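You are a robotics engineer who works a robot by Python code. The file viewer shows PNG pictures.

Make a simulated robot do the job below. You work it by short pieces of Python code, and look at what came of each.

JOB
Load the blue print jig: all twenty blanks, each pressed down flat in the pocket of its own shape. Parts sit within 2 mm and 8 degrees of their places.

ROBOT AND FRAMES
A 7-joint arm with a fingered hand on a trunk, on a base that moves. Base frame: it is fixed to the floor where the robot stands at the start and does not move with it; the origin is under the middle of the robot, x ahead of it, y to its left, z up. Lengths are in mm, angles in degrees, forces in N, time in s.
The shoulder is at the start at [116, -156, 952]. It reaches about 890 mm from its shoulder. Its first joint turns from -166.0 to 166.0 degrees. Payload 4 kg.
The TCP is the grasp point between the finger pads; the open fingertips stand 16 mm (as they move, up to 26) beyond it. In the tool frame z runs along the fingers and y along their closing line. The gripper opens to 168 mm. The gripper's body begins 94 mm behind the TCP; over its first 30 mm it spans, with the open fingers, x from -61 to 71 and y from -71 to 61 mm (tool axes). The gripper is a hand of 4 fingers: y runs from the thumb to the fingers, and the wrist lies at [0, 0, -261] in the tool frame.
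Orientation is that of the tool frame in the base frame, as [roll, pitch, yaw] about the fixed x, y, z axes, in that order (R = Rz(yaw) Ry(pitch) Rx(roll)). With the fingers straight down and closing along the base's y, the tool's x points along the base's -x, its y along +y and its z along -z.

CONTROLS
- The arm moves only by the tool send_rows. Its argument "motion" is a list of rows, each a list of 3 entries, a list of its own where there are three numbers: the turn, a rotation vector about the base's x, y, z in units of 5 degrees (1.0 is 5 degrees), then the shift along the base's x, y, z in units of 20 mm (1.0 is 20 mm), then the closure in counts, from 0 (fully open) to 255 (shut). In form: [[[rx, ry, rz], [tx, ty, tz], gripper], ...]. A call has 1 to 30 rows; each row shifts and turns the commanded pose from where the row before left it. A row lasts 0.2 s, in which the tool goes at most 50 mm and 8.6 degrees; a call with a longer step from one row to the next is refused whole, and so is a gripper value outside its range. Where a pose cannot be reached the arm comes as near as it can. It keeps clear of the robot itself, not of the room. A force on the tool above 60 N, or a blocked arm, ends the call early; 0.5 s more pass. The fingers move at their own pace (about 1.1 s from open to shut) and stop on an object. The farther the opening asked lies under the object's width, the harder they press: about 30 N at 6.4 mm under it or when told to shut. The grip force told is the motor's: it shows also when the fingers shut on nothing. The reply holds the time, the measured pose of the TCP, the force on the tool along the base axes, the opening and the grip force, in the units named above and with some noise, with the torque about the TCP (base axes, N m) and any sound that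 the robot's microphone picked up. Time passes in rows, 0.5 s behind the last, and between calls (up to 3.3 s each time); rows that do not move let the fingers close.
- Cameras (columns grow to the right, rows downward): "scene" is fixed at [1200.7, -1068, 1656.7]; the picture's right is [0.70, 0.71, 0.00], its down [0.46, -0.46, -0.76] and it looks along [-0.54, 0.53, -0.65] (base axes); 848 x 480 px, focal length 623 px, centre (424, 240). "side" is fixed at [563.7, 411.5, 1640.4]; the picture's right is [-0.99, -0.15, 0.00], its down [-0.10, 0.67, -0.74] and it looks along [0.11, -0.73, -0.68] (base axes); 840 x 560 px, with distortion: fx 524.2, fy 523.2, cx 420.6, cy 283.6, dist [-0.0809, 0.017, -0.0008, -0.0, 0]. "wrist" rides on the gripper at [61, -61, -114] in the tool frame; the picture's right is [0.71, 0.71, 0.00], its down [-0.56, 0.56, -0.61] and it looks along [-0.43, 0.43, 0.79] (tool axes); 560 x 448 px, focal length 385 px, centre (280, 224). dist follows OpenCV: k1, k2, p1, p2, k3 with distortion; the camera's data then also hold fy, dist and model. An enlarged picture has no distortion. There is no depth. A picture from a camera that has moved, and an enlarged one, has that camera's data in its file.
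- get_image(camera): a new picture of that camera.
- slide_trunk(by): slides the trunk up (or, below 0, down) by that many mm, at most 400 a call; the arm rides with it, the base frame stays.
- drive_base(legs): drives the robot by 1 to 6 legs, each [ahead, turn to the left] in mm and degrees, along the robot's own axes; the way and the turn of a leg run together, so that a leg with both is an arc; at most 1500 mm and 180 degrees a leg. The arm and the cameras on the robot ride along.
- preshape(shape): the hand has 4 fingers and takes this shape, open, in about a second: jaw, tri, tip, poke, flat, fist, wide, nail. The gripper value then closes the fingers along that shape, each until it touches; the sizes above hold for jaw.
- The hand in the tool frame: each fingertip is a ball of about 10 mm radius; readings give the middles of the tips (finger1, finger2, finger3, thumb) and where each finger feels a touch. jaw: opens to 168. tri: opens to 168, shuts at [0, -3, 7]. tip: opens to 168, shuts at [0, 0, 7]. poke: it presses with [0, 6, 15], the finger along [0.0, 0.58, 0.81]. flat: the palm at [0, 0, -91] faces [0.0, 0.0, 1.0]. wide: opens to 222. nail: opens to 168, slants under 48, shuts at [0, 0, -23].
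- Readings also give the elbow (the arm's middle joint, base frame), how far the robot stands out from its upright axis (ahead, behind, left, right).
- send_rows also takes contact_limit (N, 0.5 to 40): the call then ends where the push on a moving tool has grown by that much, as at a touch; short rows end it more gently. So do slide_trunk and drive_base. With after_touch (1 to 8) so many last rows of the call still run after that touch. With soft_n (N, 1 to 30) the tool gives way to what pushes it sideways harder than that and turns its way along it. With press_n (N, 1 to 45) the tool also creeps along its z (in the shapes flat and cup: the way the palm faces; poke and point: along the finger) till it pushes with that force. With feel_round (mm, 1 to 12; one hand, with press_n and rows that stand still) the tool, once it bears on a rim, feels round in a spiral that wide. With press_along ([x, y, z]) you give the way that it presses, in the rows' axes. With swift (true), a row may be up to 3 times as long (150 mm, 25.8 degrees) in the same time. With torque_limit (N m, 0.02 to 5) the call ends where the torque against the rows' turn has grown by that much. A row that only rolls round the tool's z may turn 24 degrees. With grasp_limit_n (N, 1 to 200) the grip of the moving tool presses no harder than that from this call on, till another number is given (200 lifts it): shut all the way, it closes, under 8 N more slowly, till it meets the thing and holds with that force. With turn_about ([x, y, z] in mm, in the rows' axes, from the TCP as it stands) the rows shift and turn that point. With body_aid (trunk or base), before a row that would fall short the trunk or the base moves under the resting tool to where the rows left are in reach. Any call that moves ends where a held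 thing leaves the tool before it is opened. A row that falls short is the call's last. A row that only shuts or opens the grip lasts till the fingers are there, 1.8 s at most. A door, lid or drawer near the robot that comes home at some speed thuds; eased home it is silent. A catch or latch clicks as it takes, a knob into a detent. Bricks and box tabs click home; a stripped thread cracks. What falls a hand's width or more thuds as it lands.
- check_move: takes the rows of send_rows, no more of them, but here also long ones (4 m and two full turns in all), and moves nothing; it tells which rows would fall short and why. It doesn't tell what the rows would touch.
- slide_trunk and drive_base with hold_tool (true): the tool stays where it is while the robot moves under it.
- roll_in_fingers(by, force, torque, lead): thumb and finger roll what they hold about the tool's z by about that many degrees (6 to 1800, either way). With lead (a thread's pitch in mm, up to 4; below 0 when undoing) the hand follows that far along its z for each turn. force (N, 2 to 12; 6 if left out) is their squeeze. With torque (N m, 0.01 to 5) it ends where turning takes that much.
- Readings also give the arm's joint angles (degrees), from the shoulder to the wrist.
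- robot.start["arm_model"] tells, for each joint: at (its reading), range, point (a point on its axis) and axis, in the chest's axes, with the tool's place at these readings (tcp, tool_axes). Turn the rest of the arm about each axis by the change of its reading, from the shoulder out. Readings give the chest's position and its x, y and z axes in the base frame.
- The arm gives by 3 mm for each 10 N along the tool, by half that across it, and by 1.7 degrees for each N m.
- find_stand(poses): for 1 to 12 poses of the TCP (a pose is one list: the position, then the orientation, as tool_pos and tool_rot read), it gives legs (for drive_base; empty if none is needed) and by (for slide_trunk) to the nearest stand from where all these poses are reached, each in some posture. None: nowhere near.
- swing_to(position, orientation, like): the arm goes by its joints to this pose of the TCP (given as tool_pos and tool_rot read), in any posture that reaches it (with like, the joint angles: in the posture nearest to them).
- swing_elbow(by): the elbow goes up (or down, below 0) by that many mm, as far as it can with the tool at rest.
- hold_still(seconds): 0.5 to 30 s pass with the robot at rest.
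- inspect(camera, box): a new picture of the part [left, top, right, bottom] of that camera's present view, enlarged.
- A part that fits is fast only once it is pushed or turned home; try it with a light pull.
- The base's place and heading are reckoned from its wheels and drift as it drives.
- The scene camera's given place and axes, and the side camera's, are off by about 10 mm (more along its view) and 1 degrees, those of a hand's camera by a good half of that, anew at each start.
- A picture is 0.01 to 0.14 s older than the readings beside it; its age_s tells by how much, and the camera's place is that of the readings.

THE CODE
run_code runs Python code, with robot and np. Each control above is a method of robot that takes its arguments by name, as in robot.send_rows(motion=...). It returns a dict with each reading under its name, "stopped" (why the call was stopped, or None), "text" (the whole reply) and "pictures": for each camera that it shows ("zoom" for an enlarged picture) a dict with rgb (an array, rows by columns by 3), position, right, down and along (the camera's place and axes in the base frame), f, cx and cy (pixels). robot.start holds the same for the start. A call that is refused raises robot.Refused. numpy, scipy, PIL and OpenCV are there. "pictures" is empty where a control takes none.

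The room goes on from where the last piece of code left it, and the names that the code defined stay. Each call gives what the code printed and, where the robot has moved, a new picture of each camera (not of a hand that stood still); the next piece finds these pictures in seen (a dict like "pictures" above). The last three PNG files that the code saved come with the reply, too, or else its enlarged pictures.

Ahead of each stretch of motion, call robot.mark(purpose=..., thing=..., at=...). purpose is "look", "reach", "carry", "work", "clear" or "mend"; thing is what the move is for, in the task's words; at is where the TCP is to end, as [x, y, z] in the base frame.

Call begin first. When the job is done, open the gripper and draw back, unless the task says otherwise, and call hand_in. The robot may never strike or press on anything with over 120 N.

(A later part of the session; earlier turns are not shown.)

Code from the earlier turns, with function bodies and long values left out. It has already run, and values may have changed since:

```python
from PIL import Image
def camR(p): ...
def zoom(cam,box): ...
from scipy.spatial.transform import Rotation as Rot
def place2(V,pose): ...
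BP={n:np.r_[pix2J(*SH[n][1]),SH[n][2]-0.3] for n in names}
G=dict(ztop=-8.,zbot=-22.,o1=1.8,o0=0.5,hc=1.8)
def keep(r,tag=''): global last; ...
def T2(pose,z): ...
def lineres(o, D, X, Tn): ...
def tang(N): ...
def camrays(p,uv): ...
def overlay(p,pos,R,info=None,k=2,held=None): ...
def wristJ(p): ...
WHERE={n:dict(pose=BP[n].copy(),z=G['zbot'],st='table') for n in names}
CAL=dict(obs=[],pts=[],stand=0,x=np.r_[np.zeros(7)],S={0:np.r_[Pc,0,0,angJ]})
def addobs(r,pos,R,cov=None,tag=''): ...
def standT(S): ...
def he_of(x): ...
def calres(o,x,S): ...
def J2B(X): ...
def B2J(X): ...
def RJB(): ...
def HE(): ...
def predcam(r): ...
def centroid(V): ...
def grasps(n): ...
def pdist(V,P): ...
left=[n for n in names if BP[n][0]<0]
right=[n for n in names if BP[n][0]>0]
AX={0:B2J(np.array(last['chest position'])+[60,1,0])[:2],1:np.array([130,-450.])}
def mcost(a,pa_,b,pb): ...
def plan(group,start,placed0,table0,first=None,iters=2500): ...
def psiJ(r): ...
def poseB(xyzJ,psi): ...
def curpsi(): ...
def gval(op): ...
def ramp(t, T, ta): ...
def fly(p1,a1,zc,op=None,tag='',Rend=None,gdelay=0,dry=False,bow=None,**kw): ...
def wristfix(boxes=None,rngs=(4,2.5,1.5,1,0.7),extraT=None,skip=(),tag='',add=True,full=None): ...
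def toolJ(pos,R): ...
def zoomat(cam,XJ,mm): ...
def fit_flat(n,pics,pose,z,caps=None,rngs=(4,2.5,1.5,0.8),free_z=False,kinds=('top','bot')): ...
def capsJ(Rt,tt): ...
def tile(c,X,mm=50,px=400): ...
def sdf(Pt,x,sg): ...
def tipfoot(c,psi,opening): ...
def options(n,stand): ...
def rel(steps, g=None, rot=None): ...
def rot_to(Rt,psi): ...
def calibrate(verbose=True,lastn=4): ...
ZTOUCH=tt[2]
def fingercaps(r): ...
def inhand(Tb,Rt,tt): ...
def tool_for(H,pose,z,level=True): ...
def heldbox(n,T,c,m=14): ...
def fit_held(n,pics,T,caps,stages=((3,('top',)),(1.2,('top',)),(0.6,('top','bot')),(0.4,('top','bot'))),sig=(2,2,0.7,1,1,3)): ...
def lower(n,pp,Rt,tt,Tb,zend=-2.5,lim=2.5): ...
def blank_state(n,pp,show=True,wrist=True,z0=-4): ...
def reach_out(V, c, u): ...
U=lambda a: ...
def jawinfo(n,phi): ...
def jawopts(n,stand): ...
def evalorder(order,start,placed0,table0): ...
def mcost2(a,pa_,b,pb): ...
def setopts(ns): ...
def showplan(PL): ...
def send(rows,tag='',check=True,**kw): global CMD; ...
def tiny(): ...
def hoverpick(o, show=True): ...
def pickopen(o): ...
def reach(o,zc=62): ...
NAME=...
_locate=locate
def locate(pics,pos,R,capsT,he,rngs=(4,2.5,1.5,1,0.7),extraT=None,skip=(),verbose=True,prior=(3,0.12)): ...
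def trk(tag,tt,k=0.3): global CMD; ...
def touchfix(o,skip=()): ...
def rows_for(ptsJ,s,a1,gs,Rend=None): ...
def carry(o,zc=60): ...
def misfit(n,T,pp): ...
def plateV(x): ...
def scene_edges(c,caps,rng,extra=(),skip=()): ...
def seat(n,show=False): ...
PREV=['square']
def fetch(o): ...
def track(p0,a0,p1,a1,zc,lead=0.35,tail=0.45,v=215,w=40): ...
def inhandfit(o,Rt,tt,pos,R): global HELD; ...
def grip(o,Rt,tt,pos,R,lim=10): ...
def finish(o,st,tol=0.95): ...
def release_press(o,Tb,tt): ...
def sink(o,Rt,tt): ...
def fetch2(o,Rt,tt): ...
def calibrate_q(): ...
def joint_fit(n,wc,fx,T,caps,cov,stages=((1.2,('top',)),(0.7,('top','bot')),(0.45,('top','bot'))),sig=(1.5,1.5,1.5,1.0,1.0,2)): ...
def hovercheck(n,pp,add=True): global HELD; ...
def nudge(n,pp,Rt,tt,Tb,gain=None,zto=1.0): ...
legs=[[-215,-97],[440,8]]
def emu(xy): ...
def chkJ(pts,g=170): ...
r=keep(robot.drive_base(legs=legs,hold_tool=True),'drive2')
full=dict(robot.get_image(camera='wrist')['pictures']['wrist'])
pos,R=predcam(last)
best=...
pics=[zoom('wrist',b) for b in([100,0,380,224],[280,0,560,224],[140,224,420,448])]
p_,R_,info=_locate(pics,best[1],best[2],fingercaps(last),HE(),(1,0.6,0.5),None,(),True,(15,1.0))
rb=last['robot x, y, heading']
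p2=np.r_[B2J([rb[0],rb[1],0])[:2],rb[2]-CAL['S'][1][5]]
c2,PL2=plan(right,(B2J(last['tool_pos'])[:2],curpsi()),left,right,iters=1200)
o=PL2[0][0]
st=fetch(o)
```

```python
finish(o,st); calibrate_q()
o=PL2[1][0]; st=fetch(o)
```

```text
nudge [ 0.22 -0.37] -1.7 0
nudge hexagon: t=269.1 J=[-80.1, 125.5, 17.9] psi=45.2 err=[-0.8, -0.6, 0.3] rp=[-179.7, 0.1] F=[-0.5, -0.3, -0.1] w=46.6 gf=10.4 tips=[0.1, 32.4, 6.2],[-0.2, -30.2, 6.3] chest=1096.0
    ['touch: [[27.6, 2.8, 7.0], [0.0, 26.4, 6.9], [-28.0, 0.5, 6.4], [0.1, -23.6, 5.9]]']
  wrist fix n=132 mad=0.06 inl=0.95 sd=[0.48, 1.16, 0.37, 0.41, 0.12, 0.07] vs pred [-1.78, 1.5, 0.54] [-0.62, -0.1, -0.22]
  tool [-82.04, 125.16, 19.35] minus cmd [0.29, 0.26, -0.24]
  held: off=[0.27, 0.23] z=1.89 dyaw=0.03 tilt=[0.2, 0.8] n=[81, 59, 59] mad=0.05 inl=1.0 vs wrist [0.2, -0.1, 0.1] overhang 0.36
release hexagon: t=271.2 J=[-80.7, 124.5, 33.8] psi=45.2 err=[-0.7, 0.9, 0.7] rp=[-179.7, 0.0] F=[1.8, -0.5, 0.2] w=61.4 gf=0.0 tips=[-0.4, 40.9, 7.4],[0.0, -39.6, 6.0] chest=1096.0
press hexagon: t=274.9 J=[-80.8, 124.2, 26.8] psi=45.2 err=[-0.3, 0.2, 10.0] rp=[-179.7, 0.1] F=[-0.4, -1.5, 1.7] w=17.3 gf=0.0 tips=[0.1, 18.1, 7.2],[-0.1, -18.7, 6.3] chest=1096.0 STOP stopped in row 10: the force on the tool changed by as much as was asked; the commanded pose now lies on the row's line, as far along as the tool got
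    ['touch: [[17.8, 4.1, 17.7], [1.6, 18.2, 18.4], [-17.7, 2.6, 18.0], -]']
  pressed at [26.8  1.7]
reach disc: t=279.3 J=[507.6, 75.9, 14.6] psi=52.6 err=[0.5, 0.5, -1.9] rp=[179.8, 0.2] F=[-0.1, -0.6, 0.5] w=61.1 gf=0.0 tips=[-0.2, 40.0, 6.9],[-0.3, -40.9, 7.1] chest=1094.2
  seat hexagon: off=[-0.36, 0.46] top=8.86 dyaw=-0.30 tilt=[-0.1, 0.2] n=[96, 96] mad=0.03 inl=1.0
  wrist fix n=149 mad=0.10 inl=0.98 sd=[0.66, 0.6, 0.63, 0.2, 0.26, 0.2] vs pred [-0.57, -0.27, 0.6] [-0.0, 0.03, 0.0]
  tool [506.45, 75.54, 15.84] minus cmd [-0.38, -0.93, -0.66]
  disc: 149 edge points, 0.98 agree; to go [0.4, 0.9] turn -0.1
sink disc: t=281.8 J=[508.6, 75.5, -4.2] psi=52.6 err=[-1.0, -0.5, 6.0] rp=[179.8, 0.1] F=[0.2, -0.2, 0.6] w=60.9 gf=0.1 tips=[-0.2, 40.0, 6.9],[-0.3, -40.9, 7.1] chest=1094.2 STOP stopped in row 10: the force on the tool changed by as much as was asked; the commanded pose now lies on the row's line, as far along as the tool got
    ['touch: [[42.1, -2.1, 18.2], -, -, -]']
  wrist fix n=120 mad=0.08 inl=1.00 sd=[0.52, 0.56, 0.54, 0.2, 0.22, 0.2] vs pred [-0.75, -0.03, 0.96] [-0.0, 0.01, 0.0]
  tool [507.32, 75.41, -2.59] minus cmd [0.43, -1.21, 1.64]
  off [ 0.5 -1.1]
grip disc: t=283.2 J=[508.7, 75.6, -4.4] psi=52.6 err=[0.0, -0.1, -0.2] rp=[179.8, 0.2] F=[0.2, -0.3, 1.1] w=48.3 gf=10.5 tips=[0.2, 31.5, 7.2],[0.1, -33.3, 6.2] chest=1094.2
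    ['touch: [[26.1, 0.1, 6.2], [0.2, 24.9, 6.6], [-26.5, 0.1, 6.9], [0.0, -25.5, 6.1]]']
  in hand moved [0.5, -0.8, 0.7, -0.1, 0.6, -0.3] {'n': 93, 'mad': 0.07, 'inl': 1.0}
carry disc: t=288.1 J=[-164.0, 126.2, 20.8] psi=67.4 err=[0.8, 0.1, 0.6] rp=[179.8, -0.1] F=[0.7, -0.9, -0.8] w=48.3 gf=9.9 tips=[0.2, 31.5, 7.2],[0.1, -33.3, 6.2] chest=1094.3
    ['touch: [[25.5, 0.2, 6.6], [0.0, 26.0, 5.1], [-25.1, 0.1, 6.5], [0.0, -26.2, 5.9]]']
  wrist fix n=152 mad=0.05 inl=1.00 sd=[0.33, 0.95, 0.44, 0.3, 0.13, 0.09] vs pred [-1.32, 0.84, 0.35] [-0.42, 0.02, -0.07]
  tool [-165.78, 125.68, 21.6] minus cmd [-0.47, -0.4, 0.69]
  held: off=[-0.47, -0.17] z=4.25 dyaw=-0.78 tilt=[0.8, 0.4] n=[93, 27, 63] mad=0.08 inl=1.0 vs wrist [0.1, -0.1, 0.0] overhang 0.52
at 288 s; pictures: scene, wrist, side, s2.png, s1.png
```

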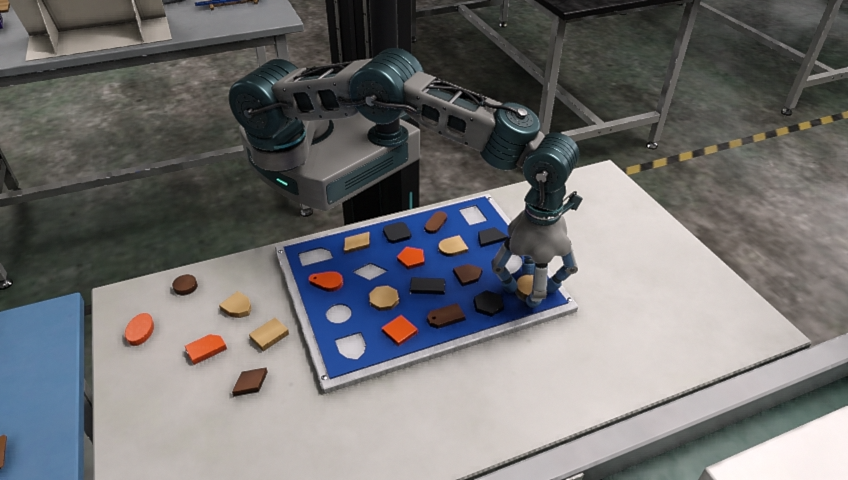

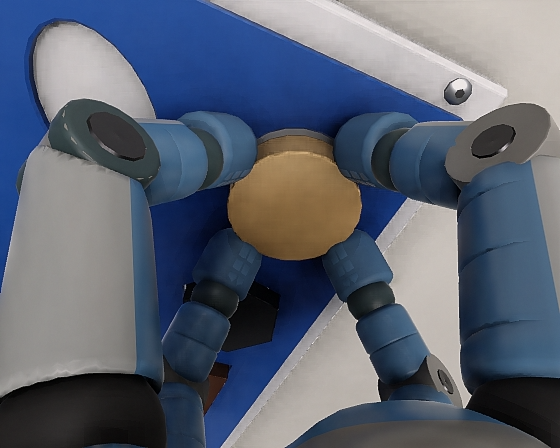

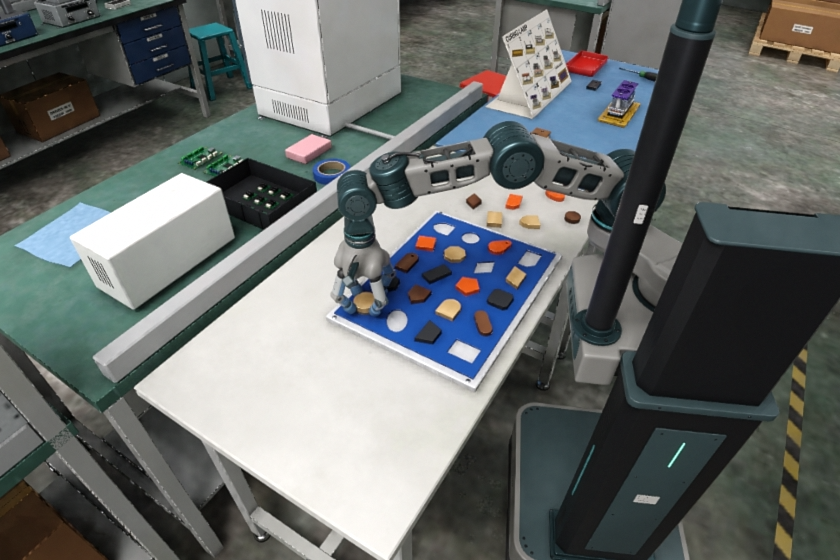

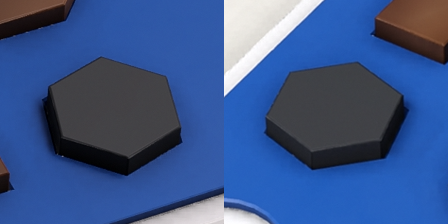

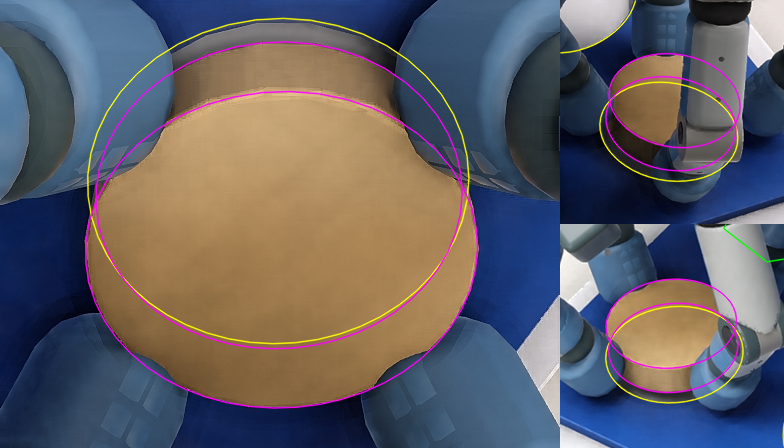

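```python
finish(o,st); calibrate_q()
o=PL2[2][0]; st=fetch(o)
```

```text
nudge [ 0.18 -0.02] -3.05 0
nudge disc: t=288.6 J=[-163.6, 125.8, 17.5] psi=67.5 err=[-0.4, -0.1, -0.1] rp=[179.8, -0.1] F=[-1.3, 1.1, 2.5] w=48.3 gf=9.7 tips=[0.2, 31.5, 7.2],[0.1, -33.3, 6.2] chest=1094.3
    ['touch: [[25.3, 0.3, 7.5], [0.3, 25.7, 6.7], [-27.4, 0.4, 9.4], [0.4, -25.5, 6.4]]']
  wrist fix n=134 mad=0.05 inl=0.99 sd=[0.34, 1.15, 0.49, 0.36, 0.15, 0.1] vs pred [-1.2, 1.42, 0.38] [-0.44, 0.04, -0.15]
  tool [-165.18, 125.73, 18.38] minus cmd [0.1, -0.21, 0.34]
  held: off=[0.15, -0.11] z=1.05 dyaw=-0.82 tilt=[0.8, 0.4] n=[92, 27, 63] mad=0.07 inl=1.0 vs wrist [0.1, -0.1, 0.0] overhang 0.21
release disc: t=290.5 J=[-162.2, 126.3, 33.9] psi=67.4 err=[0.0, -1.4, 0.2] rp=[179.8, -0.1] F=[0.0, -0.4, -0.2] w=58.5 gf=0.2 tips=[-0.5, 38.2, 7.7],[0.5, -37.7, 6.7] chest=1094.2
press disc: t=294.0 J=[-163.1, 127.0, 24.8] psi=67.5 err=[0.9, 0.6, 7.9] rp=[179.8, -0.1] F=[-0.2, 0.4, 1.5] w=17.6 gf=0.1 tips=[-0.3, 18.1, 6.2],[0.1, -18.0, 7.0] chest=1094.2 STOP stopped in row 9: the force on the tool changed by as much as was asked; the commanded pose now lies on the row's line, as far along as the tool got
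    ['touch: [[18.1, -0.2, 17.6], -, [-18.4, -1.0, 18.0], [-2.4, -18.3, 18.0]]']
  pressed at [24.8  1.5]
reach cutrect: t=298.2 J=[400.8, 23.6, 18.1] psi=110.6 err=[-0.5, 1.7, 1.6] rp=[179.9, -0.4] F=[0.4, 0.2, -0.1] w=69.0 gf=0.0 tips=[0.0, 43.8, 6.4],[0.4, -44.4, 6.8] chest=1093.0
  seat disc: off=[-0.02, -0.15] top=8.84 dyaw=-0.20 tilt=[-0.0, -0.0] n=[92, 92] mad=0.06 inl=1.0
  wrist fix n=205 mad=0.06 inl=1.00 sd=[0.71, 0.74, 0.66, 0.3, 0.19, 0.13] vs pred [-1.46, 0.27, 0.35] [0.01, -0.39, -0.26]
  tool [400.37, 23.28, 19.38] minus cmd [0.26, -0.32, 2.88]
  cutrect: 188 edge points, 1.00 agree; to go [-0.3, 0.3] turn 0.3
sink cutrect: t=300.3 J=[401.3, 24.4, -3.3] psi=111.1 err=[0.4, -0.7, 7.0] rp=[179.8, -0.3] F=[-0.3, 0.6, 1.0] w=69.1 gf=0.1 tips=[0.0, 43.8, 6.4],[0.4, -44.4, 6.8] chest=1093.0 STOP stopped in row 8: the force on the tool changed by as much as was asked; the commanded pose now lies on the row's line, as far along as the tool got
    ['touch: [-, -, [-47.7, -2.4, 16.6], -]']
  wrist fix n=143 mad=0.05 inl=1.00 sd=[0.58, 0.48, 0.49, 0.2, 0.19, 0.17] vs pred [0.53, -0.62, 0.01] [0.01, 0.01, -0.03]
  tool [401.66, 23.31, -2.6] minus cmd [1.59, -0.35, 0.72]
  off [ 1.5 -0.3]
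grip cutrect: t=301.8 J=[401.2, 24.5, -3.0] psi=111.2 err=[0.1, 0.0, 0.3] rp=[179.8, -0.3] F=[-0.1, 0.3, 1.5] w=42.2 gf=4.1 tips=[-0.2, 29.6, 7.2],[0.3, -26.1, 7.5] chest=1093.0
    ['touch: [[38.7, -0.7, 17.6], [1.0, 19.5, 7.3], -, [-3.4, -21.3, 11.5]]']
  in hand moved [1.4, 1.8, -0.0, 0.2, 0.4, 1.3] {'n': 101, 'mad': 0.03, 'inl': 1.0}
carry cutrect: t=304.9 J=[174.5, -119.2, 21.5] psi=96.3 err=[-2.2, -1.2, -0.3] rp=[-179.9, -0.1] F=[0.0, 0.8, 0.1] w=41.5 gf=10.3 tips=[-0.5, 27.3, 5.9],[0.7, -23.9, 5.2] chest=1091.9
    ['touch: [[28.4, 0.6, 5.0], [0.8, 19.4, 6.3], [-28.6, 0.3, 5.8], [-1.7, -17.3, 5.8]]']
  wrist fix n=127 mad=0.03 inl=1.00 sd=[0.75, 0.41, 1.3, 0.21, 0.17, 0.12] vs pred [-1.45, 0.46, -1.64] [-0.04, -0.15, 0.02]
  tool [172.46, -119.4, 21.51] minus cmd [0.65, -0.91, -0.17]
  held: off=[0.66, -0.92] z=4.27 dyaw=0.11 tilt=[-0.2, 0.4] n=[87, 41, 27] mad=0.05 inl=0.98 vs wrist [-0.6, -0.3, 1.0] overhang 0.95
at 305 s; pictures: scene, wrist, side, s2.png, s1.png
```

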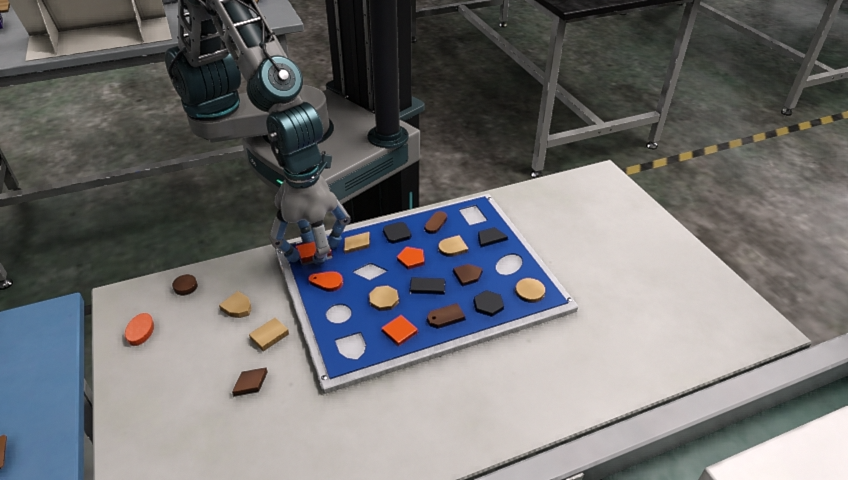

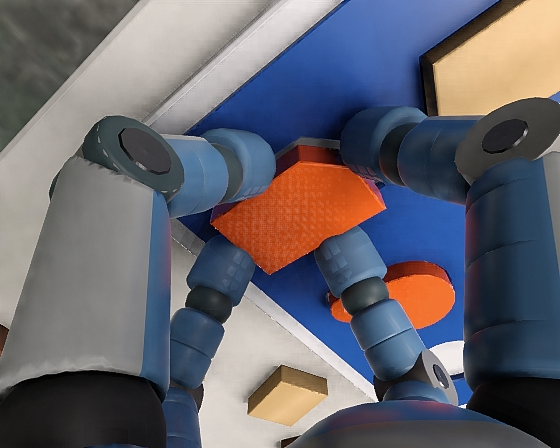

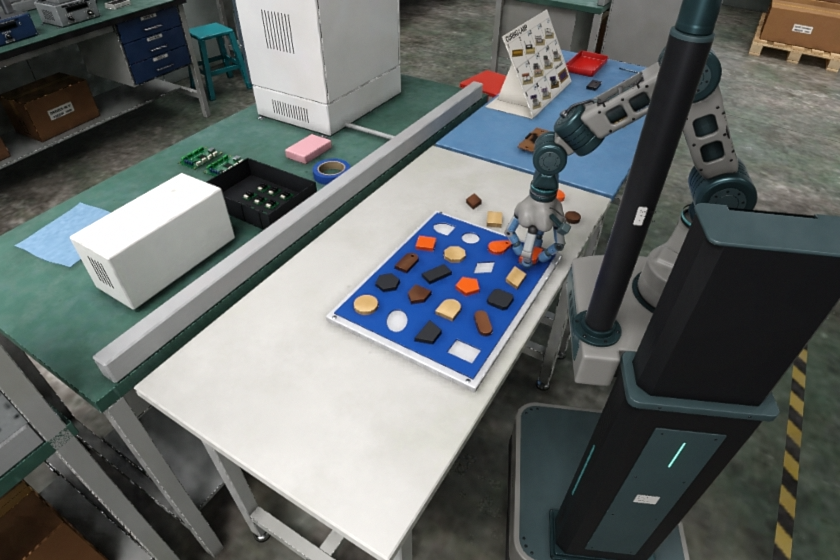

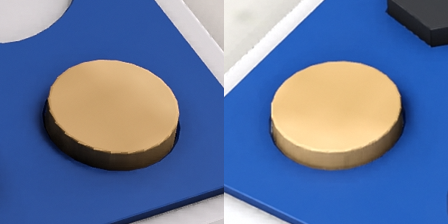

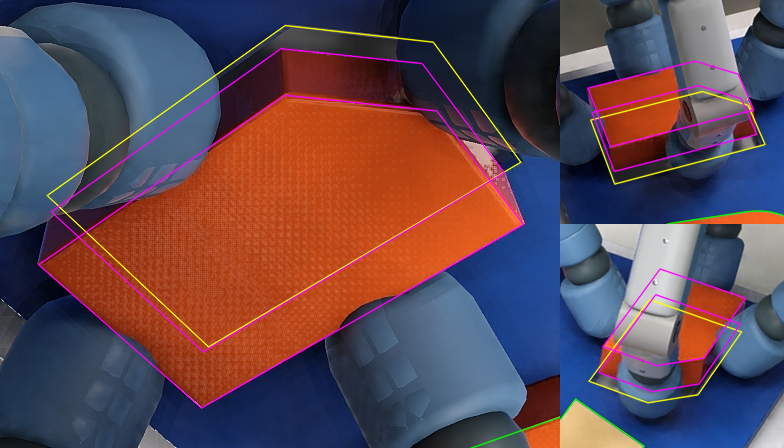

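```python
def grip(o,Rt,tt,pos,R,lim=10):
    n=o['n']; k=3+int(np.ceil(max(0,(pickopen(o)-min(o['wx'],o['wy']))/2-8)/12/0.2))
    r=send(rel([[0,0,0]]*k,g=255),'grip '+n,check=False,grasp_limit_n=lim)
    if r['grasp_force']<6: r=send(rel([[0,0,0]]*2,g=255),'grip on '+n,check=False)
    return inhandfit(o,Rt,tt,pos,R)
finish(o,st); calibrate_q()
o=PL2[3][0]; st=fetch(o)
```

```text
nudge [-0.26  0.36] -3.07 0
nudge cutrect: t=305.8 J=[172.4, -119.5, 16.7] psi=96.3 err=[0.1, 1.9, -1.7] rp=[-179.9, -0.1] F=[-0.2, -1.5, -1.2] w=41.5 gf=9.6 tips=[-0.5, 27.3, 5.9],[0.7, -23.9, 5.2] chest=1091.9
    ['touch: [[29.4, 1.3, 6.0], [0.9, 20.6, 6.0], [-29.1, 0.9, 6.0], [-1.1, -17.4, 6.1]]']
  wrist fix n=121 mad=0.03 inl=1.00 sd=[0.83, 0.44, 1.32, 0.23, 0.17, 0.13] vs pred [-0.6, 1.43, 0.67] [-0.05, -0.09, -0.01]
  tool [171.55, -118.66, 18.52] minus cmd [-0.19, -0.25, -0.02]
  held: off=[-0.26, -0.2] z=1.30 dyaw=0.22 tilt=[-0.1, 0.4] n=[85, 38, 29] mad=0.04 inl=0.97 vs wrist [-0.2, -0.2, 0.5] overhang 0.39
release cutrect: t=308.1 J=[172.8, -116.7, 33.9] psi=96.3 err=[2.4, -1.3, 1.1] rp=[-179.9, -0.1] F=[-0.1, -1.1, 0.1] w=64.5 gf=0.0 tips=[-0.2, 41.7, 6.1],[0.3, -42.2, 7.4] chest=1091.9
press cutrect: t=310.4 J=[174.1, -113.2, 27.2] psi=96.3 err=[0.3, 0.0, 10.4] rp=[-179.9, -0.1] F=[0.8, 0.3, 3.0] w=17.5 gf=0.0 tips=[-0.1, 18.1, 6.5],[0.1, -18.3, 7.4] chest=1091.8 STOP stopped in row 9: the force on the tool changed by as much as was asked; the commanded pose now lies on the row's line, as far along as the tool got
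    ['touch: [[17.2, 1.8, 17.7], -, [-19.7, 2.9, 17.6], [-0.9, -18.5, 18.2]]']
  pressed at [27.2  3. ]
reach coin: t=313.2 J=[415.9, -141.3, 14.7] psi=97.5 err=[-0.0, 1.1, -1.7] rp=[179.9, 0.1] F=[0.5, -0.5, 0.6] w=51.8 gf=0.0 tips=[-0.1, 35.4, 6.4],[-0.1, -36.3, 6.9] chest=1093.5
  seat cutrect: off=[0.07, -0.36] top=8.82 dyaw=-0.14 tilt=[-0.1, -0.0] n=[99, 113] mad=0.02 inl=1.0
  wrist fix n=130 mad=0.08 inl=1.00 sd=[0.49, 0.46, 0.68, 0.19, 0.19, 0.09] vs pred [0.79, 1.14, -0.33] [-0.03, 0.01, 0.11]
  tool [416.2, -140.6, 15.06] minus cmd [0.23, 2.33, -1.44]
  coin: 69 edge points, 1.00 agree; to go [-0.2, -2.3] turn -0.1
sink coin: t=315.7 J=[416.8, -142.6, -2.8] psi=97.5 err=[0.0, -1.2, 6.5] rp=[179.9, 0.1] F=[0.1, -0.2, 1.2] w=51.7 gf=0.1 tips=[-0.1, 35.4, 6.4],[-0.1, -36.3, 6.9] chest=1093.4 STOP stopped in row 10: the force on the tool changed by as much as was asked; the commanded pose now lies on the row's line, as far along as the tool got
    ['touch: [-, -, -, [0.6, -37.9, 18.7]]']
  wrist fix n=93 mad=0.08 inl=1.00 sd=[0.47, 0.52, 0.73, 0.2, 0.18, 0.11] vs pred [0.21, -0.09, -0.66] [-0.06, 0.04, 0.06]
  tool [416.57, -143.19, -2.83] minus cmd [0.7, 0.78, -0.06]
  off [ 0.6 -0.3]
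grip coin: t=316.8 J=[416.8, -142.5, -3.0] psi=97.5 err=[0.1, 0.0, -0.2] rp=[179.8, 0.1] F=[0.5, -0.1, -0.4] w=37.7 gf=10.0 tips=[0.3, 29.1, 6.3],[0.3, -27.4, 5.7] chest=1093.4
    ['touch: [[21.1, 0.6, 7.2], [-0.5, 21.6, 5.5], [-22.1, 0.9, 7.6], [-0.1, -20.3, 5.7]]']
  in hand moved [1.1, 1.4, 0.1, -0.2, -0.1, -0.3] {'n': 36, 'mad': 0.06, 'inl': 1.0}
carry coin: t=320.0 J=[173.2, 44.5, 20.4] psi=97.5 err=[-0.3, -0.6, -0.7] rp=[179.8, 0.1] F=[-0.2, -0.2, 0.6] w=38.0 gf=10.1 tips=[0.3, 29.1, 6.3],[0.3, -27.4, 5.7] chest=1090.8
    ['touch: [[21.4, 0.1, 6.5], [0.2, 21.6, 5.8], [-21.4, 0.2, 6.1], [0.1, -20.1, 7.2]]']
  wrist fix n=86 mad=0.06 inl=0.99 sd=[0.57, 0.47, 0.51, 0.15, 0.18, 0.13] vs pred [-0.41, -0.14, 0.17] [-0.05, 0.0, 0.08]
  tool [172.41, 43.86, 21.11] minus cmd [0.61, 0.57, -0.15]
  held: off=[0.72, 0.6] z=3.83 dyaw=-0.78 tilt=[0.8, 1.2] n=[45, 14, 19] mad=0.07 inl=1.0 vs wrist [-0.0, -0.1, 0.1] overhang 0.95
at 320 s; pictures: scene, wrist, side, s2.png, s1.png
```

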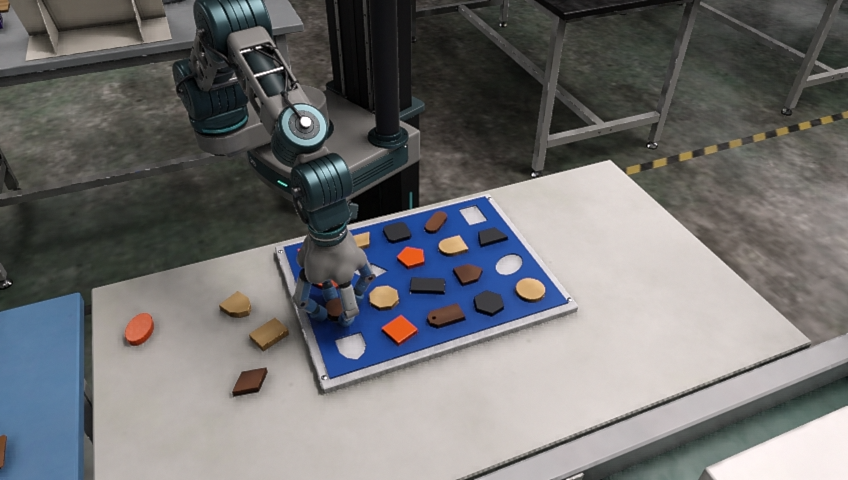

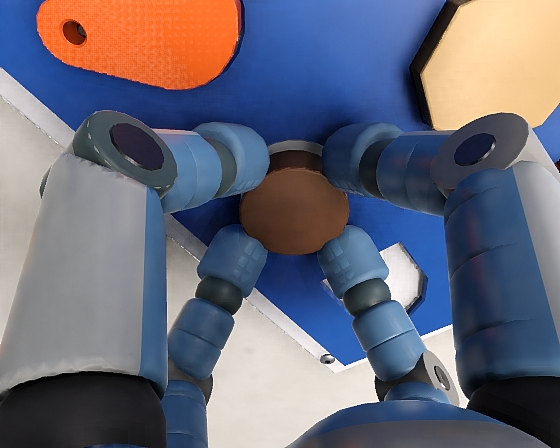

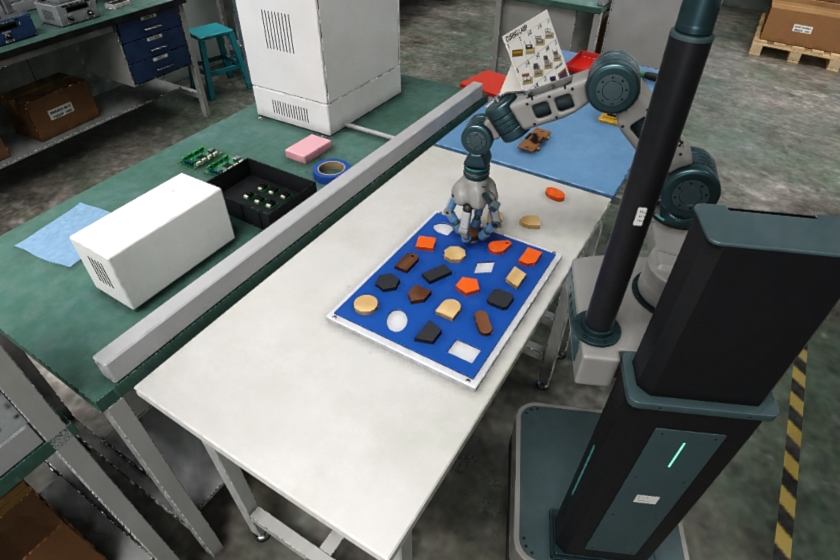

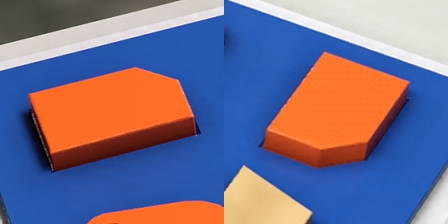

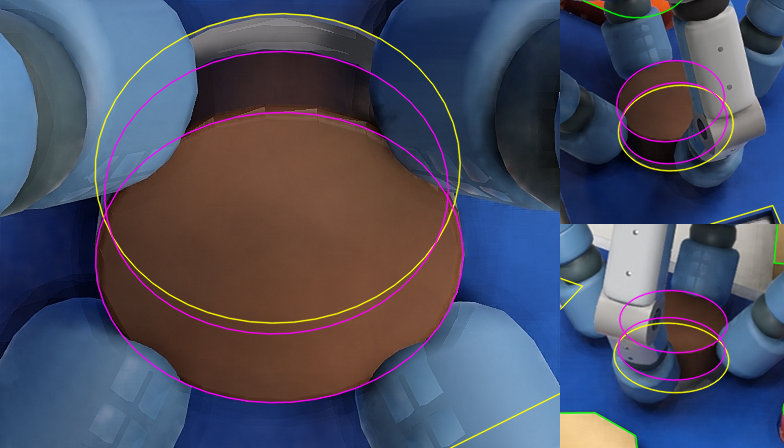

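```python
finish(o,st); calibrate_q()
o=PL2[4][0]; st=fetch(o)
```

```text
nudge [-0.31 -0.24] -2.63 0
nudge coin: t=320.8 J=[172.6, 43.7, 18.4] psi=97.5 err=[-0.4, 0.4, 0.6] rp=[179.8, 0.1] F=[-0.1, 0.0, 0.4] w=38.1 gf=10.2 tips=[0.3, 29.1, 6.3],[0.3, -27.4, 5.7] chest=1090.8
    ['touch: [[20.9, -0.6, 5.7], [0.1, 21.3, 6.5], [-21.7, 0.5, 6.3], [0.9, -19.2, 5.8]]']
  wrist fix n=86 mad=0.05 inl=0.98 sd=[0.57, 0.48, 0.51, 0.16, 0.18, 0.13] vs pred [-0.04, 0.2, 0.35] [-0.02, 0.01, 0.08]
  tool [172.16, 43.52, 19.35] minus cmd [0.49, 0.3, 0.78]
  held: off=[0.49, 0.28] z=2.08 dyaw=-1.13 tilt=[0.8, 1.2] n=[46, 14, 19] mad=0.06 inl=1.0 vs wrist [0.0, 0.0, -0.0] overhang 0.58
release coin: t=323.1 J=[172.2, 45.0, 33.3] psi=97.5 err=[1.3, -0.1, -0.3] rp=[179.8, 0.1] F=[-0.1, -0.3, -0.8] w=48.8 gf=0.0 tips=[-0.3, 32.9, 6.8],[0.4, -33.5, 6.3] chest=1090.8
press coin: t=326.1 J=[171.1, 44.2, 26.4] psi=97.5 err=[-0.3, 1.3, 10.1] rp=[179.8, 0.1] F=[0.3, -1.7, 2.9] w=16.5 gf=0.0 tips=[0.4, 18.1, 5.4],[-0.1, -18.8, 6.9] chest=1090.8 STOP stopped in row 9: the force on the tool changed by as much as was asked; the commanded pose now lies on the row's line, as far along as the tool got
    ['touch: [[18.0, -1.4, 17.8], -, [-18.8, -1.2, 18.8], [1.3, -18.7, 18.0]]']
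  pressed at [26.4  2.9]
reach rect: t=328.4 J=[295.9, 36.0, 14.6] psi=117.3 err=[-0.1, -1.7, -1.9] rp=[-180.0, 0.1] F=[0.6, -0.2, 0.3] w=63.4 gf=0.1 tips=[-0.3, 42.4, 5.8],[0.9, -40.8, 6.9] chest=1090.8
  seat coin: off=[-0.43, -0.41] top=8.73 dyaw=-0.10 tilt=[-0.1, -0.0] n=[69, 69] mad=0.04 inl=1.0
  wrist fix n=278 mad=0.07 inl=0.96 sd=[0.82, 0.39, 0.5, 0.18, 0.25, 0.09] vs pred [0.43, 0.38, -0.84] [0.07, 0.0, -0.03]
  tool [296.21, 35.98, 14.57] minus cmd [1.23, 1.43, -1.93]
  rect: 160 edge points, 1.00 agree; to go [-1.2, -1.4] turn -0.4
sink rect: t=331.1 J=[294.4, 35.1, -3.8] psi=116.8 err=[0.4, 0.6, 5.1] rp=[179.9, 0.1] F=[0.2, 0.8, 0.8] w=63.3 gf=0.1 tips=[-0.3, 42.4, 5.8],[0.9, -40.8, 6.9] chest=1090.8 STOP stopped in row 11: the force on the tool changed by as much as was asked; the commanded pose now lies on the row's line, as far along as the tool got
    ['touch: [-, -, -, [2.2, -44.0, 18.3]]']
  wrist fix n=222 mad=0.04 inl=1.00 sd=[0.49, 0.3, 0.45, 0.14, 0.18, 0.09] vs pred [0.26, 0.13, 0.44] [-0.15, 0.0, -0.12]
  tool [294.65, 34.4, -2.9] minus cmd [0.16, 0.4, 0.91]
  off [-0.3 -0.2]
grip rect: t=332.6 J=[293.2, 36.2, -4.4] psi=116.8 err=[1.4, 0.7, -0.6] rp=[179.9, 0.1] F=[-0.5, 0.3, 0.6] w=43.6 gf=9.6 tips=[0.1, 28.3, 6.2],[-0.1, -26.2, 6.0] chest=1090.8
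    ['touch: [[26.7, -0.4, 6.6], [0.1, 20.5, 6.5], [-26.5, 0.1, 5.5], [0.5, -19.7, 6.0]]']
  in hand moved [-0.4, 1.2, 0.4, -0.7, 0.1, 2.7] {'n': 83, 'mad': 0.02, 'inl': 1.0}
carry rect: t=336.7 J=[-164.6, -116.8, 21.1] psi=180.6 err=[-4.0, -0.2, 1.0] rp=[-179.9, 0.1] F=[-0.9, 0.1, 0.2] w=41.6 gf=10.4 tips=[0.3, 27.0, 6.1],[0.1, -25.8, 6.0] chest=1091.3
    ['touch: [[26.6, 0.1, 5.9], [-0.4, 19.6, 5.9], [-26.9, 0.4, 6.2], [-0.5, -18.9, 5.4]]']
  wrist fix n=67 mad=0.02 inl=0.99 sd=[0.58, 0.52, 0.45, 0.18, 0.19, 0.16] vs pred [0.09, 1.54, 0.48] [-0.01, -0.01, -0.02]
  tool [-164.12, -115.5, 22.34] minus cmd [0.87, -0.35, 1.36]
  held: off=[0.79, -0.4] z=5.42 dyaw=-0.43 tilt=[-0.7, -0.1] n=[57, 37, 45] mad=0.05 inl=0.99 vs wrist [0.3, -0.3, 0.6] overhang 1.00
at 337 s; pictures: scene, wrist, side, s2.png, s1.png
```

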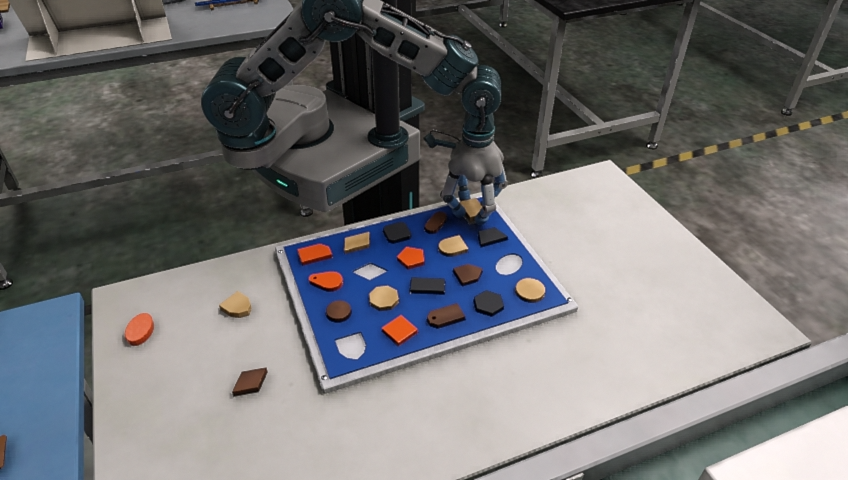

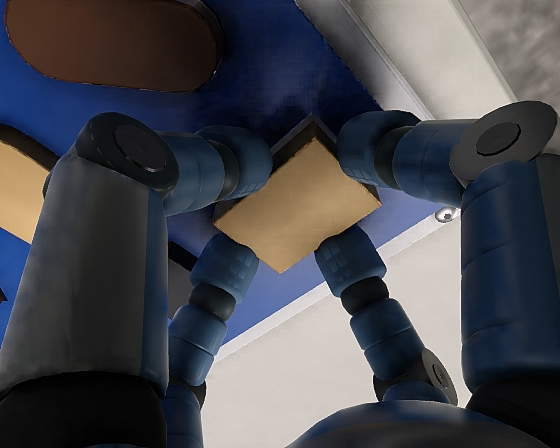

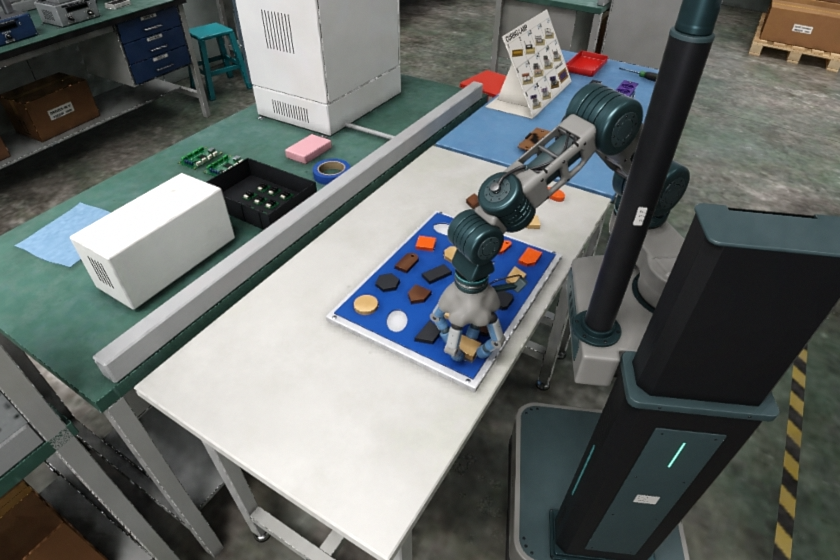

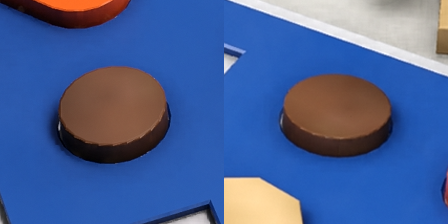

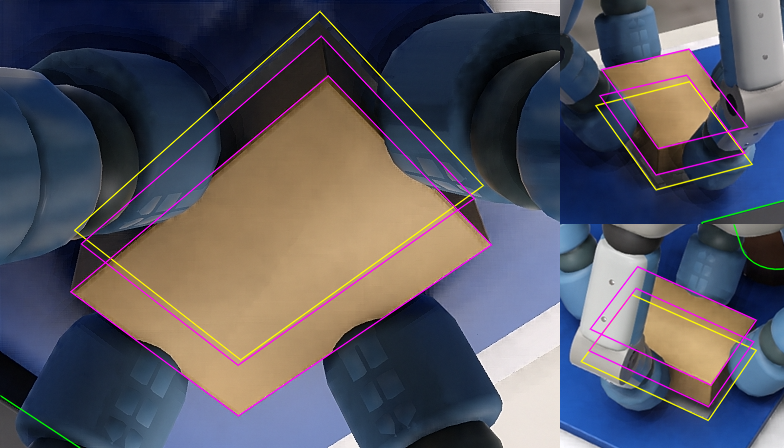

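```python
finish(o,st); calibrate_q()
o=PL2[5][0]; st=fetch(o)
```

```text
nudge [-0.27  0.17] -4.22 0.37
nudge rect: t=337.6 J=[-164.6, -115.6, 18.0] psi=181.3 err=[0.8, -0.7, 1.1] rp=[-179.8, 0.0] F=[0.9, 0.2, 1.4] w=41.4 gf=9.9 tips=[0.3, 27.0, 6.1],[0.1, -25.8, 6.0] chest=1091.3
    ['touch: [[28.0, 0.1, 7.1], [0.2, 19.3, 5.5], [-27.3, -0.1, 5.3], [-0.6, -19.5, 4.8]]']
  wrist fix n=58 mad=0.02 inl=1.00 sd=[0.6, 0.51, 0.54, 0.17, 0.2, 0.16] vs pred [-1.7, 0.76, -1.09] [-0.02, -0.0, -0.13]
  tool [-165.76, -115.08, 17.6] minus cmd [-0.76, 0.01, 0.46]
  held: off=[-0.91, 0.11] z=0.52 dyaw=0.35 tilt=[-0.7, 0.2] n=[57, 38, 43] mad=0.04 inl=0.9 vs wrist [-0.1, 0.1, -0.1] overhang 1.08
  nudge [ 0.41 -0.05] 0 -0.3
nudge rect: t=338.5 J=[-164.3, -115.6, 17.9] psi=181.3 err=[0.1, 0.2, -0.1] rp=[-179.8, 0.0] F=[-0.6, -0.3, 0.5] w=42.1 gf=10.0 tips=[0.3, 27.0, 6.1],[0.1, -25.8, 6.0] chest=1091.3
    ['touch: [[27.4, -0.2, 6.1], [-0.4, 21.8, 6.0], [-27.8, -0.6, 5.9], [0.1, -19.0, 6.0]]']
  wrist fix n=59 mad=0.02 inl=1.00 sd=[0.6, 0.51, 0.53, 0.16, 0.2, 0.15] vs pred [-1.67, 0.69, -1.13] [-0.02, -0.01, -0.14]
  tool [-165.47, -115.08, 17.5] minus cmd [-0.65, 0.05, 0.22]
  held: off=[-0.63, 0.11] z=0.54 dyaw=0.35 tilt=[-0.7, 0.3] n=[57, 38, 41] mad=0.03 inl=0.99 vs wrist [0.1, -0.1, 0.2] overhang 0.79
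release rect: t=340.2 J=[-165.2, -115.3, 33.6] psi=181.3 err=[0.5, 0.7, -1.3] rp=[-179.8, 0.0] F=[0.0, 0.6, -0.6] w=61.1 gf=0.1 tips=[0.0, 39.0, 6.1],[-0.3, -38.6, 6.3] chest=1091.3
press rect: t=343.9 J=[-164.9, -114.8, 25.7] psi=181.3 err=[0.4, -0.5, 9.1] rp=[-179.8, -0.1] F=[0.4, 0.7, 1.2] w=17.3 gf=0.1 tips=[0.1, 18.5, 6.1],[-0.4, -18.0, 6.0] chest=1091.2 STOP stopped in row 9: the force on the tool changed by as much as was asked; the commanded pose now lies on the row's line, as far along as the tool got
    ['touch: [[17.5, 1.7, 18.6], -, -, -]']
  pressed at [25.7  1.2]
reach shield: t=348.0 J=[331.3, -50.5, 16.3] psi=210.9 err=[-0.3, 1.6, -0.2] rp=[-179.8, -0.2] F=[-0.4, 0.4, 0.5] w=61.9 gf=0.0 tips=[-0.5, 39.9, 6.6],[0.3, -40.4, 6.4] chest=1090.3
  seat rect: off=[0.33, 0.48] top=8.89 dyaw=0.01 tilt=[0.0, -0.0] n=[111, 111] mad=0.02 inl=1.0
  wrist fix n=144 mad=0.12 inl=0.89 sd=[0.68, 0.85, 0.72, 0.25, 0.22, 0.19] vs pred [9.91, -1.14, 13.77] [-0.04, 0.02, -0.44]
  tool [341.79, -51.18, 30.8] minus cmd [9.25, -1.26, 14.3]
  shield: 137 edge points, 0.92 agree; to go [-9.3, 1.3] turn 0.6
sink shield: t=349.8 J=[323.3, -49.9, -3.4] psi=211.3 err=[-0.8, -0.4, 20.1] rp=[179.8, 0.1] F=[-0.5, 0.3, 1.0] w=62.6 gf=0.0 tips=[-0.5, 39.9, 6.6],[0.3, -40.4, 6.4] chest=1090.2 STOP stopped in row 4: the force on the tool changed by as much as was asked; the commanded pose now lies on the row's line, as far along as the tool got
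    ['touch: [[42.2, -2.1, 17.2], -, -, [3.5, -41.2, 17.3]]']
  wrist fix n=83 mad=0.19 inl=0.90 sd=[0.79, 0.61, 0.84, 0.2, 0.23, 0.22] vs pred [6.4, -9.71, 5.64] [3.11, 0.02, -0.02]
  tool [330.15, -53.4, 3.98] minus cmd [3.54, -4.3, 7.38]
  off [-2.4 -3.5]
Traceback (most recent call last):
  File "code75", line 3, in <module>
    o=PL2[5][0]; st=fetch(o)
                    ~~~~~^^^
  File "code54", line 36, in fetch
    return fetch2(o,Rt,tt)
  File "code60", line 24, in fetch2
    Rt,tt,pos,R,full=touchfix(o); assert (r['stopped'] or r.get('touch')) and abs(tt[2]-ZTOUCH)<1.5,'touch height'
                                         ^^^^^^^^^^^^^^^^^^^^^^^^^^^^^^^^^^^^^^^^^^^^^^^^^^^^^^^^^^
AssertionError: touch height
at 350 s; pictures: scene, wrist, side, s2.png, s1.png
```

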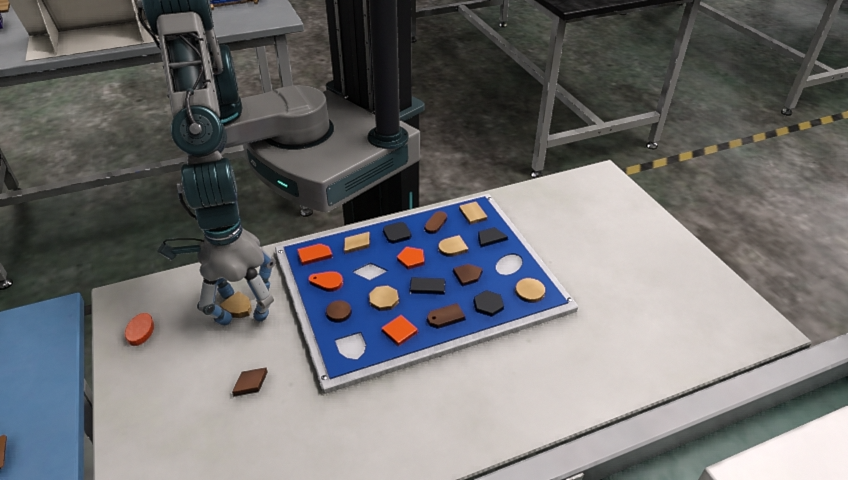

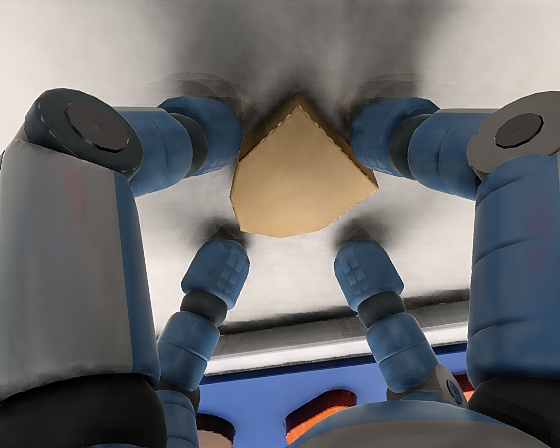

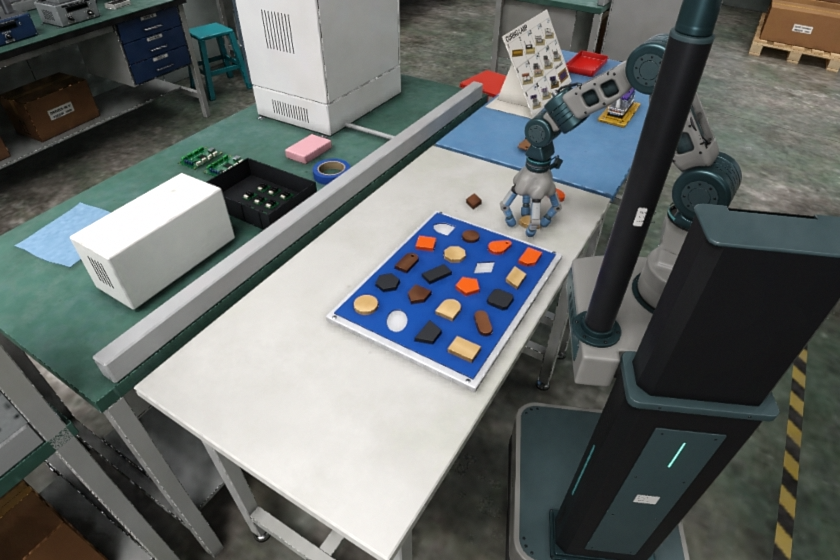

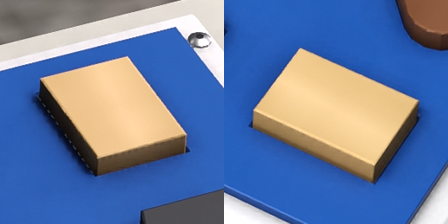

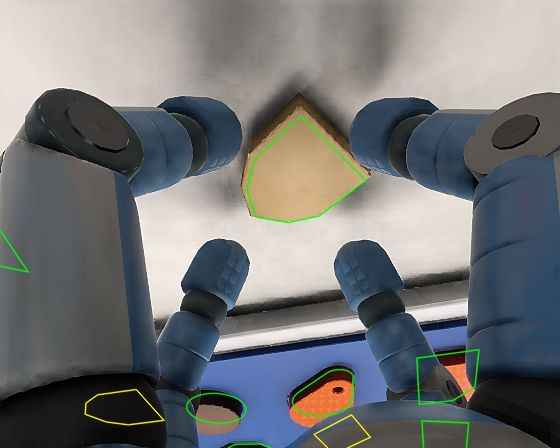

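```python
print([x['tag'] for x in CAL['obs'][-3:]]); del CAL['obs'][-2:]
CMD=np.array(last['tool_pos'],float)
pos,R=predcam(last); Rt,tt=toolJ(pos,R); caps=capsJ(Rt,tt)
full=dict(robot.get_image(camera='wrist')['pictures']['wrist'])
fx=[zoomat('scene',np.r_[BP['shield'][:2],-12],90),zoomat('side',np.r_[BP['shield'][:2],-12],90)]
x,k,mad,inl=fit_flat('shield',fx,BP['shield'],G['zbot'],caps,rngs=(3,2,1,0.6),kinds=('top',)); print(np.round(x[:3]-BP['shield'],2),k,mad,inl)
WHERE['shield']['pose']=x[:3].copy()
ims=[overlay(full,pos,R,None,1)]+[overlay(t,t['position'],camR(t),None,1) for t in[tile(c,np.r_[x[:2],-12],100,448) for c in fx]]
Image.fromarray(np.hstack(ims)).save('s1.png'); print(tt)
```

```text
['rect over', 'shield hover', 'shield touch']
[-0.46  0.69 -0.13] 84 0.1 0.85
[323.77226005 -50.03365279  -2.71142386]
at 350 s; pictures: s1.png
```

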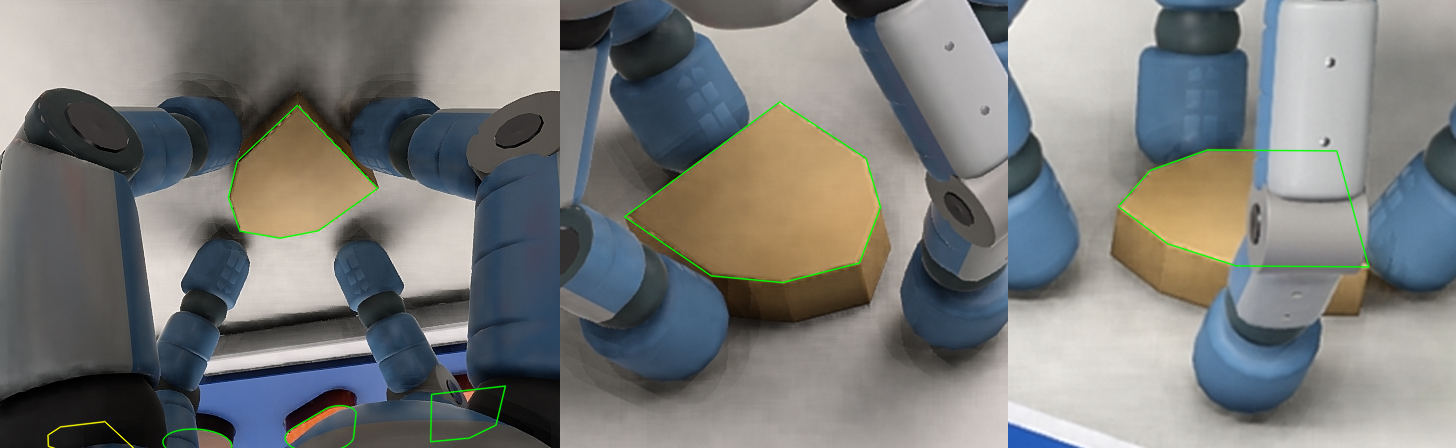

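```python
_wristfix=wristfix
def wristfix(boxes=None,rngs=None,extraT=None,skip=(),tag='',add=True,full=None):
    for rg in((2.2,1.5,1,0.7),(1.2,1,0.7),(3.2,2,1.2,0.7)):
        out=_wristfix(boxes,rg,extraT,skip,tag,False,full); pos,R,info=out[:3]; pp,Rp=predcam(last)
        if np.linalg.norm(pos-pp)<4 and np.degrees(Rot.from_matrix(R.T@Rp).magnitude())<0.9 and (np.abs(info['rr'])<0.3).mean()>0.8: break
    else: raise AssertionError('wrist fix implausible')
    if add: addobs(last,pos,R,info['cov'],tag)
    return out
BP['shield']=WHERE['shield']['pose'].copy(); o['cb']=place2(o['c'],BP['shield'])
robot.mark(purpose='mend',thing=NAME['shield'],at=J2B(np.r_[o['cb'],ZTOUCH]).round(0).tolist())
d=(o['cb']-tt[:2])*0.95
r=send(rel([[d[0]*.15,d[1]*.15,1.3],[d[0]*.45,d[1]*.45,0.4],[d[0]*.4,d[1]*.4,0]]+[[0,0,-1]]*6),'recentre',check=False,contact_limit=2.5)
Rt,tt,pos,R,full=touchfix(o); assert abs(tt[2]-ZTOUCH)<1.2 and np.linalg.norm(tt[:2]-o['cb'])<2.5
robot.mark(purpose='reach',thing=NAME['shield'],at=last['tool_pos'])
assert grip(o,Rt,tt,pos,R)
r=carry(o); st=hovercheck(o['n'],o['pp'])
```

```text
recentre: t=351.7 J=[332.3, -48.8, -2.8] psi=211.3 err=[-0.1, -1.2, 4.9] rp=[179.8, 0.1] F=[-0.3, 0.0, 1.4] w=62.4 gf=0.0 tips=[-0.5, 39.9, 6.6],[0.3, -40.4, 6.4] chest=1090.3 STOP stopped in row 7: the force on the tool changed by as much as was asked; the commanded pose now lies on the row's line, as far along as the tool got
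    ['touch: [[42.4, -3.3, 16.4], -, -, [4.1, -41.5, 17.7]]']
  wrist fix n=103 mad=0.05 inl=1.00 sd=[0.62, 0.83, 0.77, 0.28, 0.3, 0.24] vs pred [1.21, 0.66, -1.8] [-0.02, 0.51, -0.01]
  tool [333.03, -48.29, -3.13] minus cmd [1.83, 0.88, -0.33]
  off [0.9 0.9]
grip shield: t=353.0 J=[332.3, -48.7, -2.5] psi=211.3 err=[0.1, 0.0, 0.3] rp=[179.8, 0.1] F=[0.4, 0.1, 1.6] w=43.4 gf=10.1 tips=[-0.2, 29.9, 6.9],[-0.6, -29.0, 7.0] chest=1090.3
    ['touch: [[28.3, -0.2, 8.5], [-0.2, 22.8, 8.0], [-25.0, 0.4, 6.9], [-0.6, -21.9, 6.5]]']
  in hand moved [-0.6, -0.3, -0.2, -0.0, -0.2, -0.2] {'n': 60, 'mad': 0.02, 'inl': 1.0}
carry shield: t=356.0 J=[175.0, 128.5, 19.3] psi=180.6 err=[0.4, -1.4, -2.4] rp=[-179.7, 0.1] F=[-0.3, -0.2, 0.4] w=43.7 gf=9.9 tips=[-0.4, 29.9, 6.3],[0.2, -28.6, 5.9] chest=1090.3
    ['touch: [[27.0, 0.7, 6.1], [-0.4, 21.7, 6.3], [-25.2, 0.4, 5.9], [-0.4, -21.5, 6.9]]']
  wrist fix n=53 mad=0.03 inl=1.00 sd=[0.69, 3.03, 4.03, 0.2, 0.18, 0.16] vs pred [-1.19, -0.07, -0.14] [-0.0, -0.0, -0.0]
  tool [174.38, 127.75, 20.73] minus cmd [1.02, 0.33, -0.55]
  held: off=[1.35, 0.59] z=3.28 dyaw=0.23 tilt=[-0.8, 0.0] n=[74, 12, 73] mad=0.05 inl=0.97 vs wrist [0.3, -0.5, 1.1] overhang 1.49
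at 356 s; pictures: scene, wrist, side, s1.png
```

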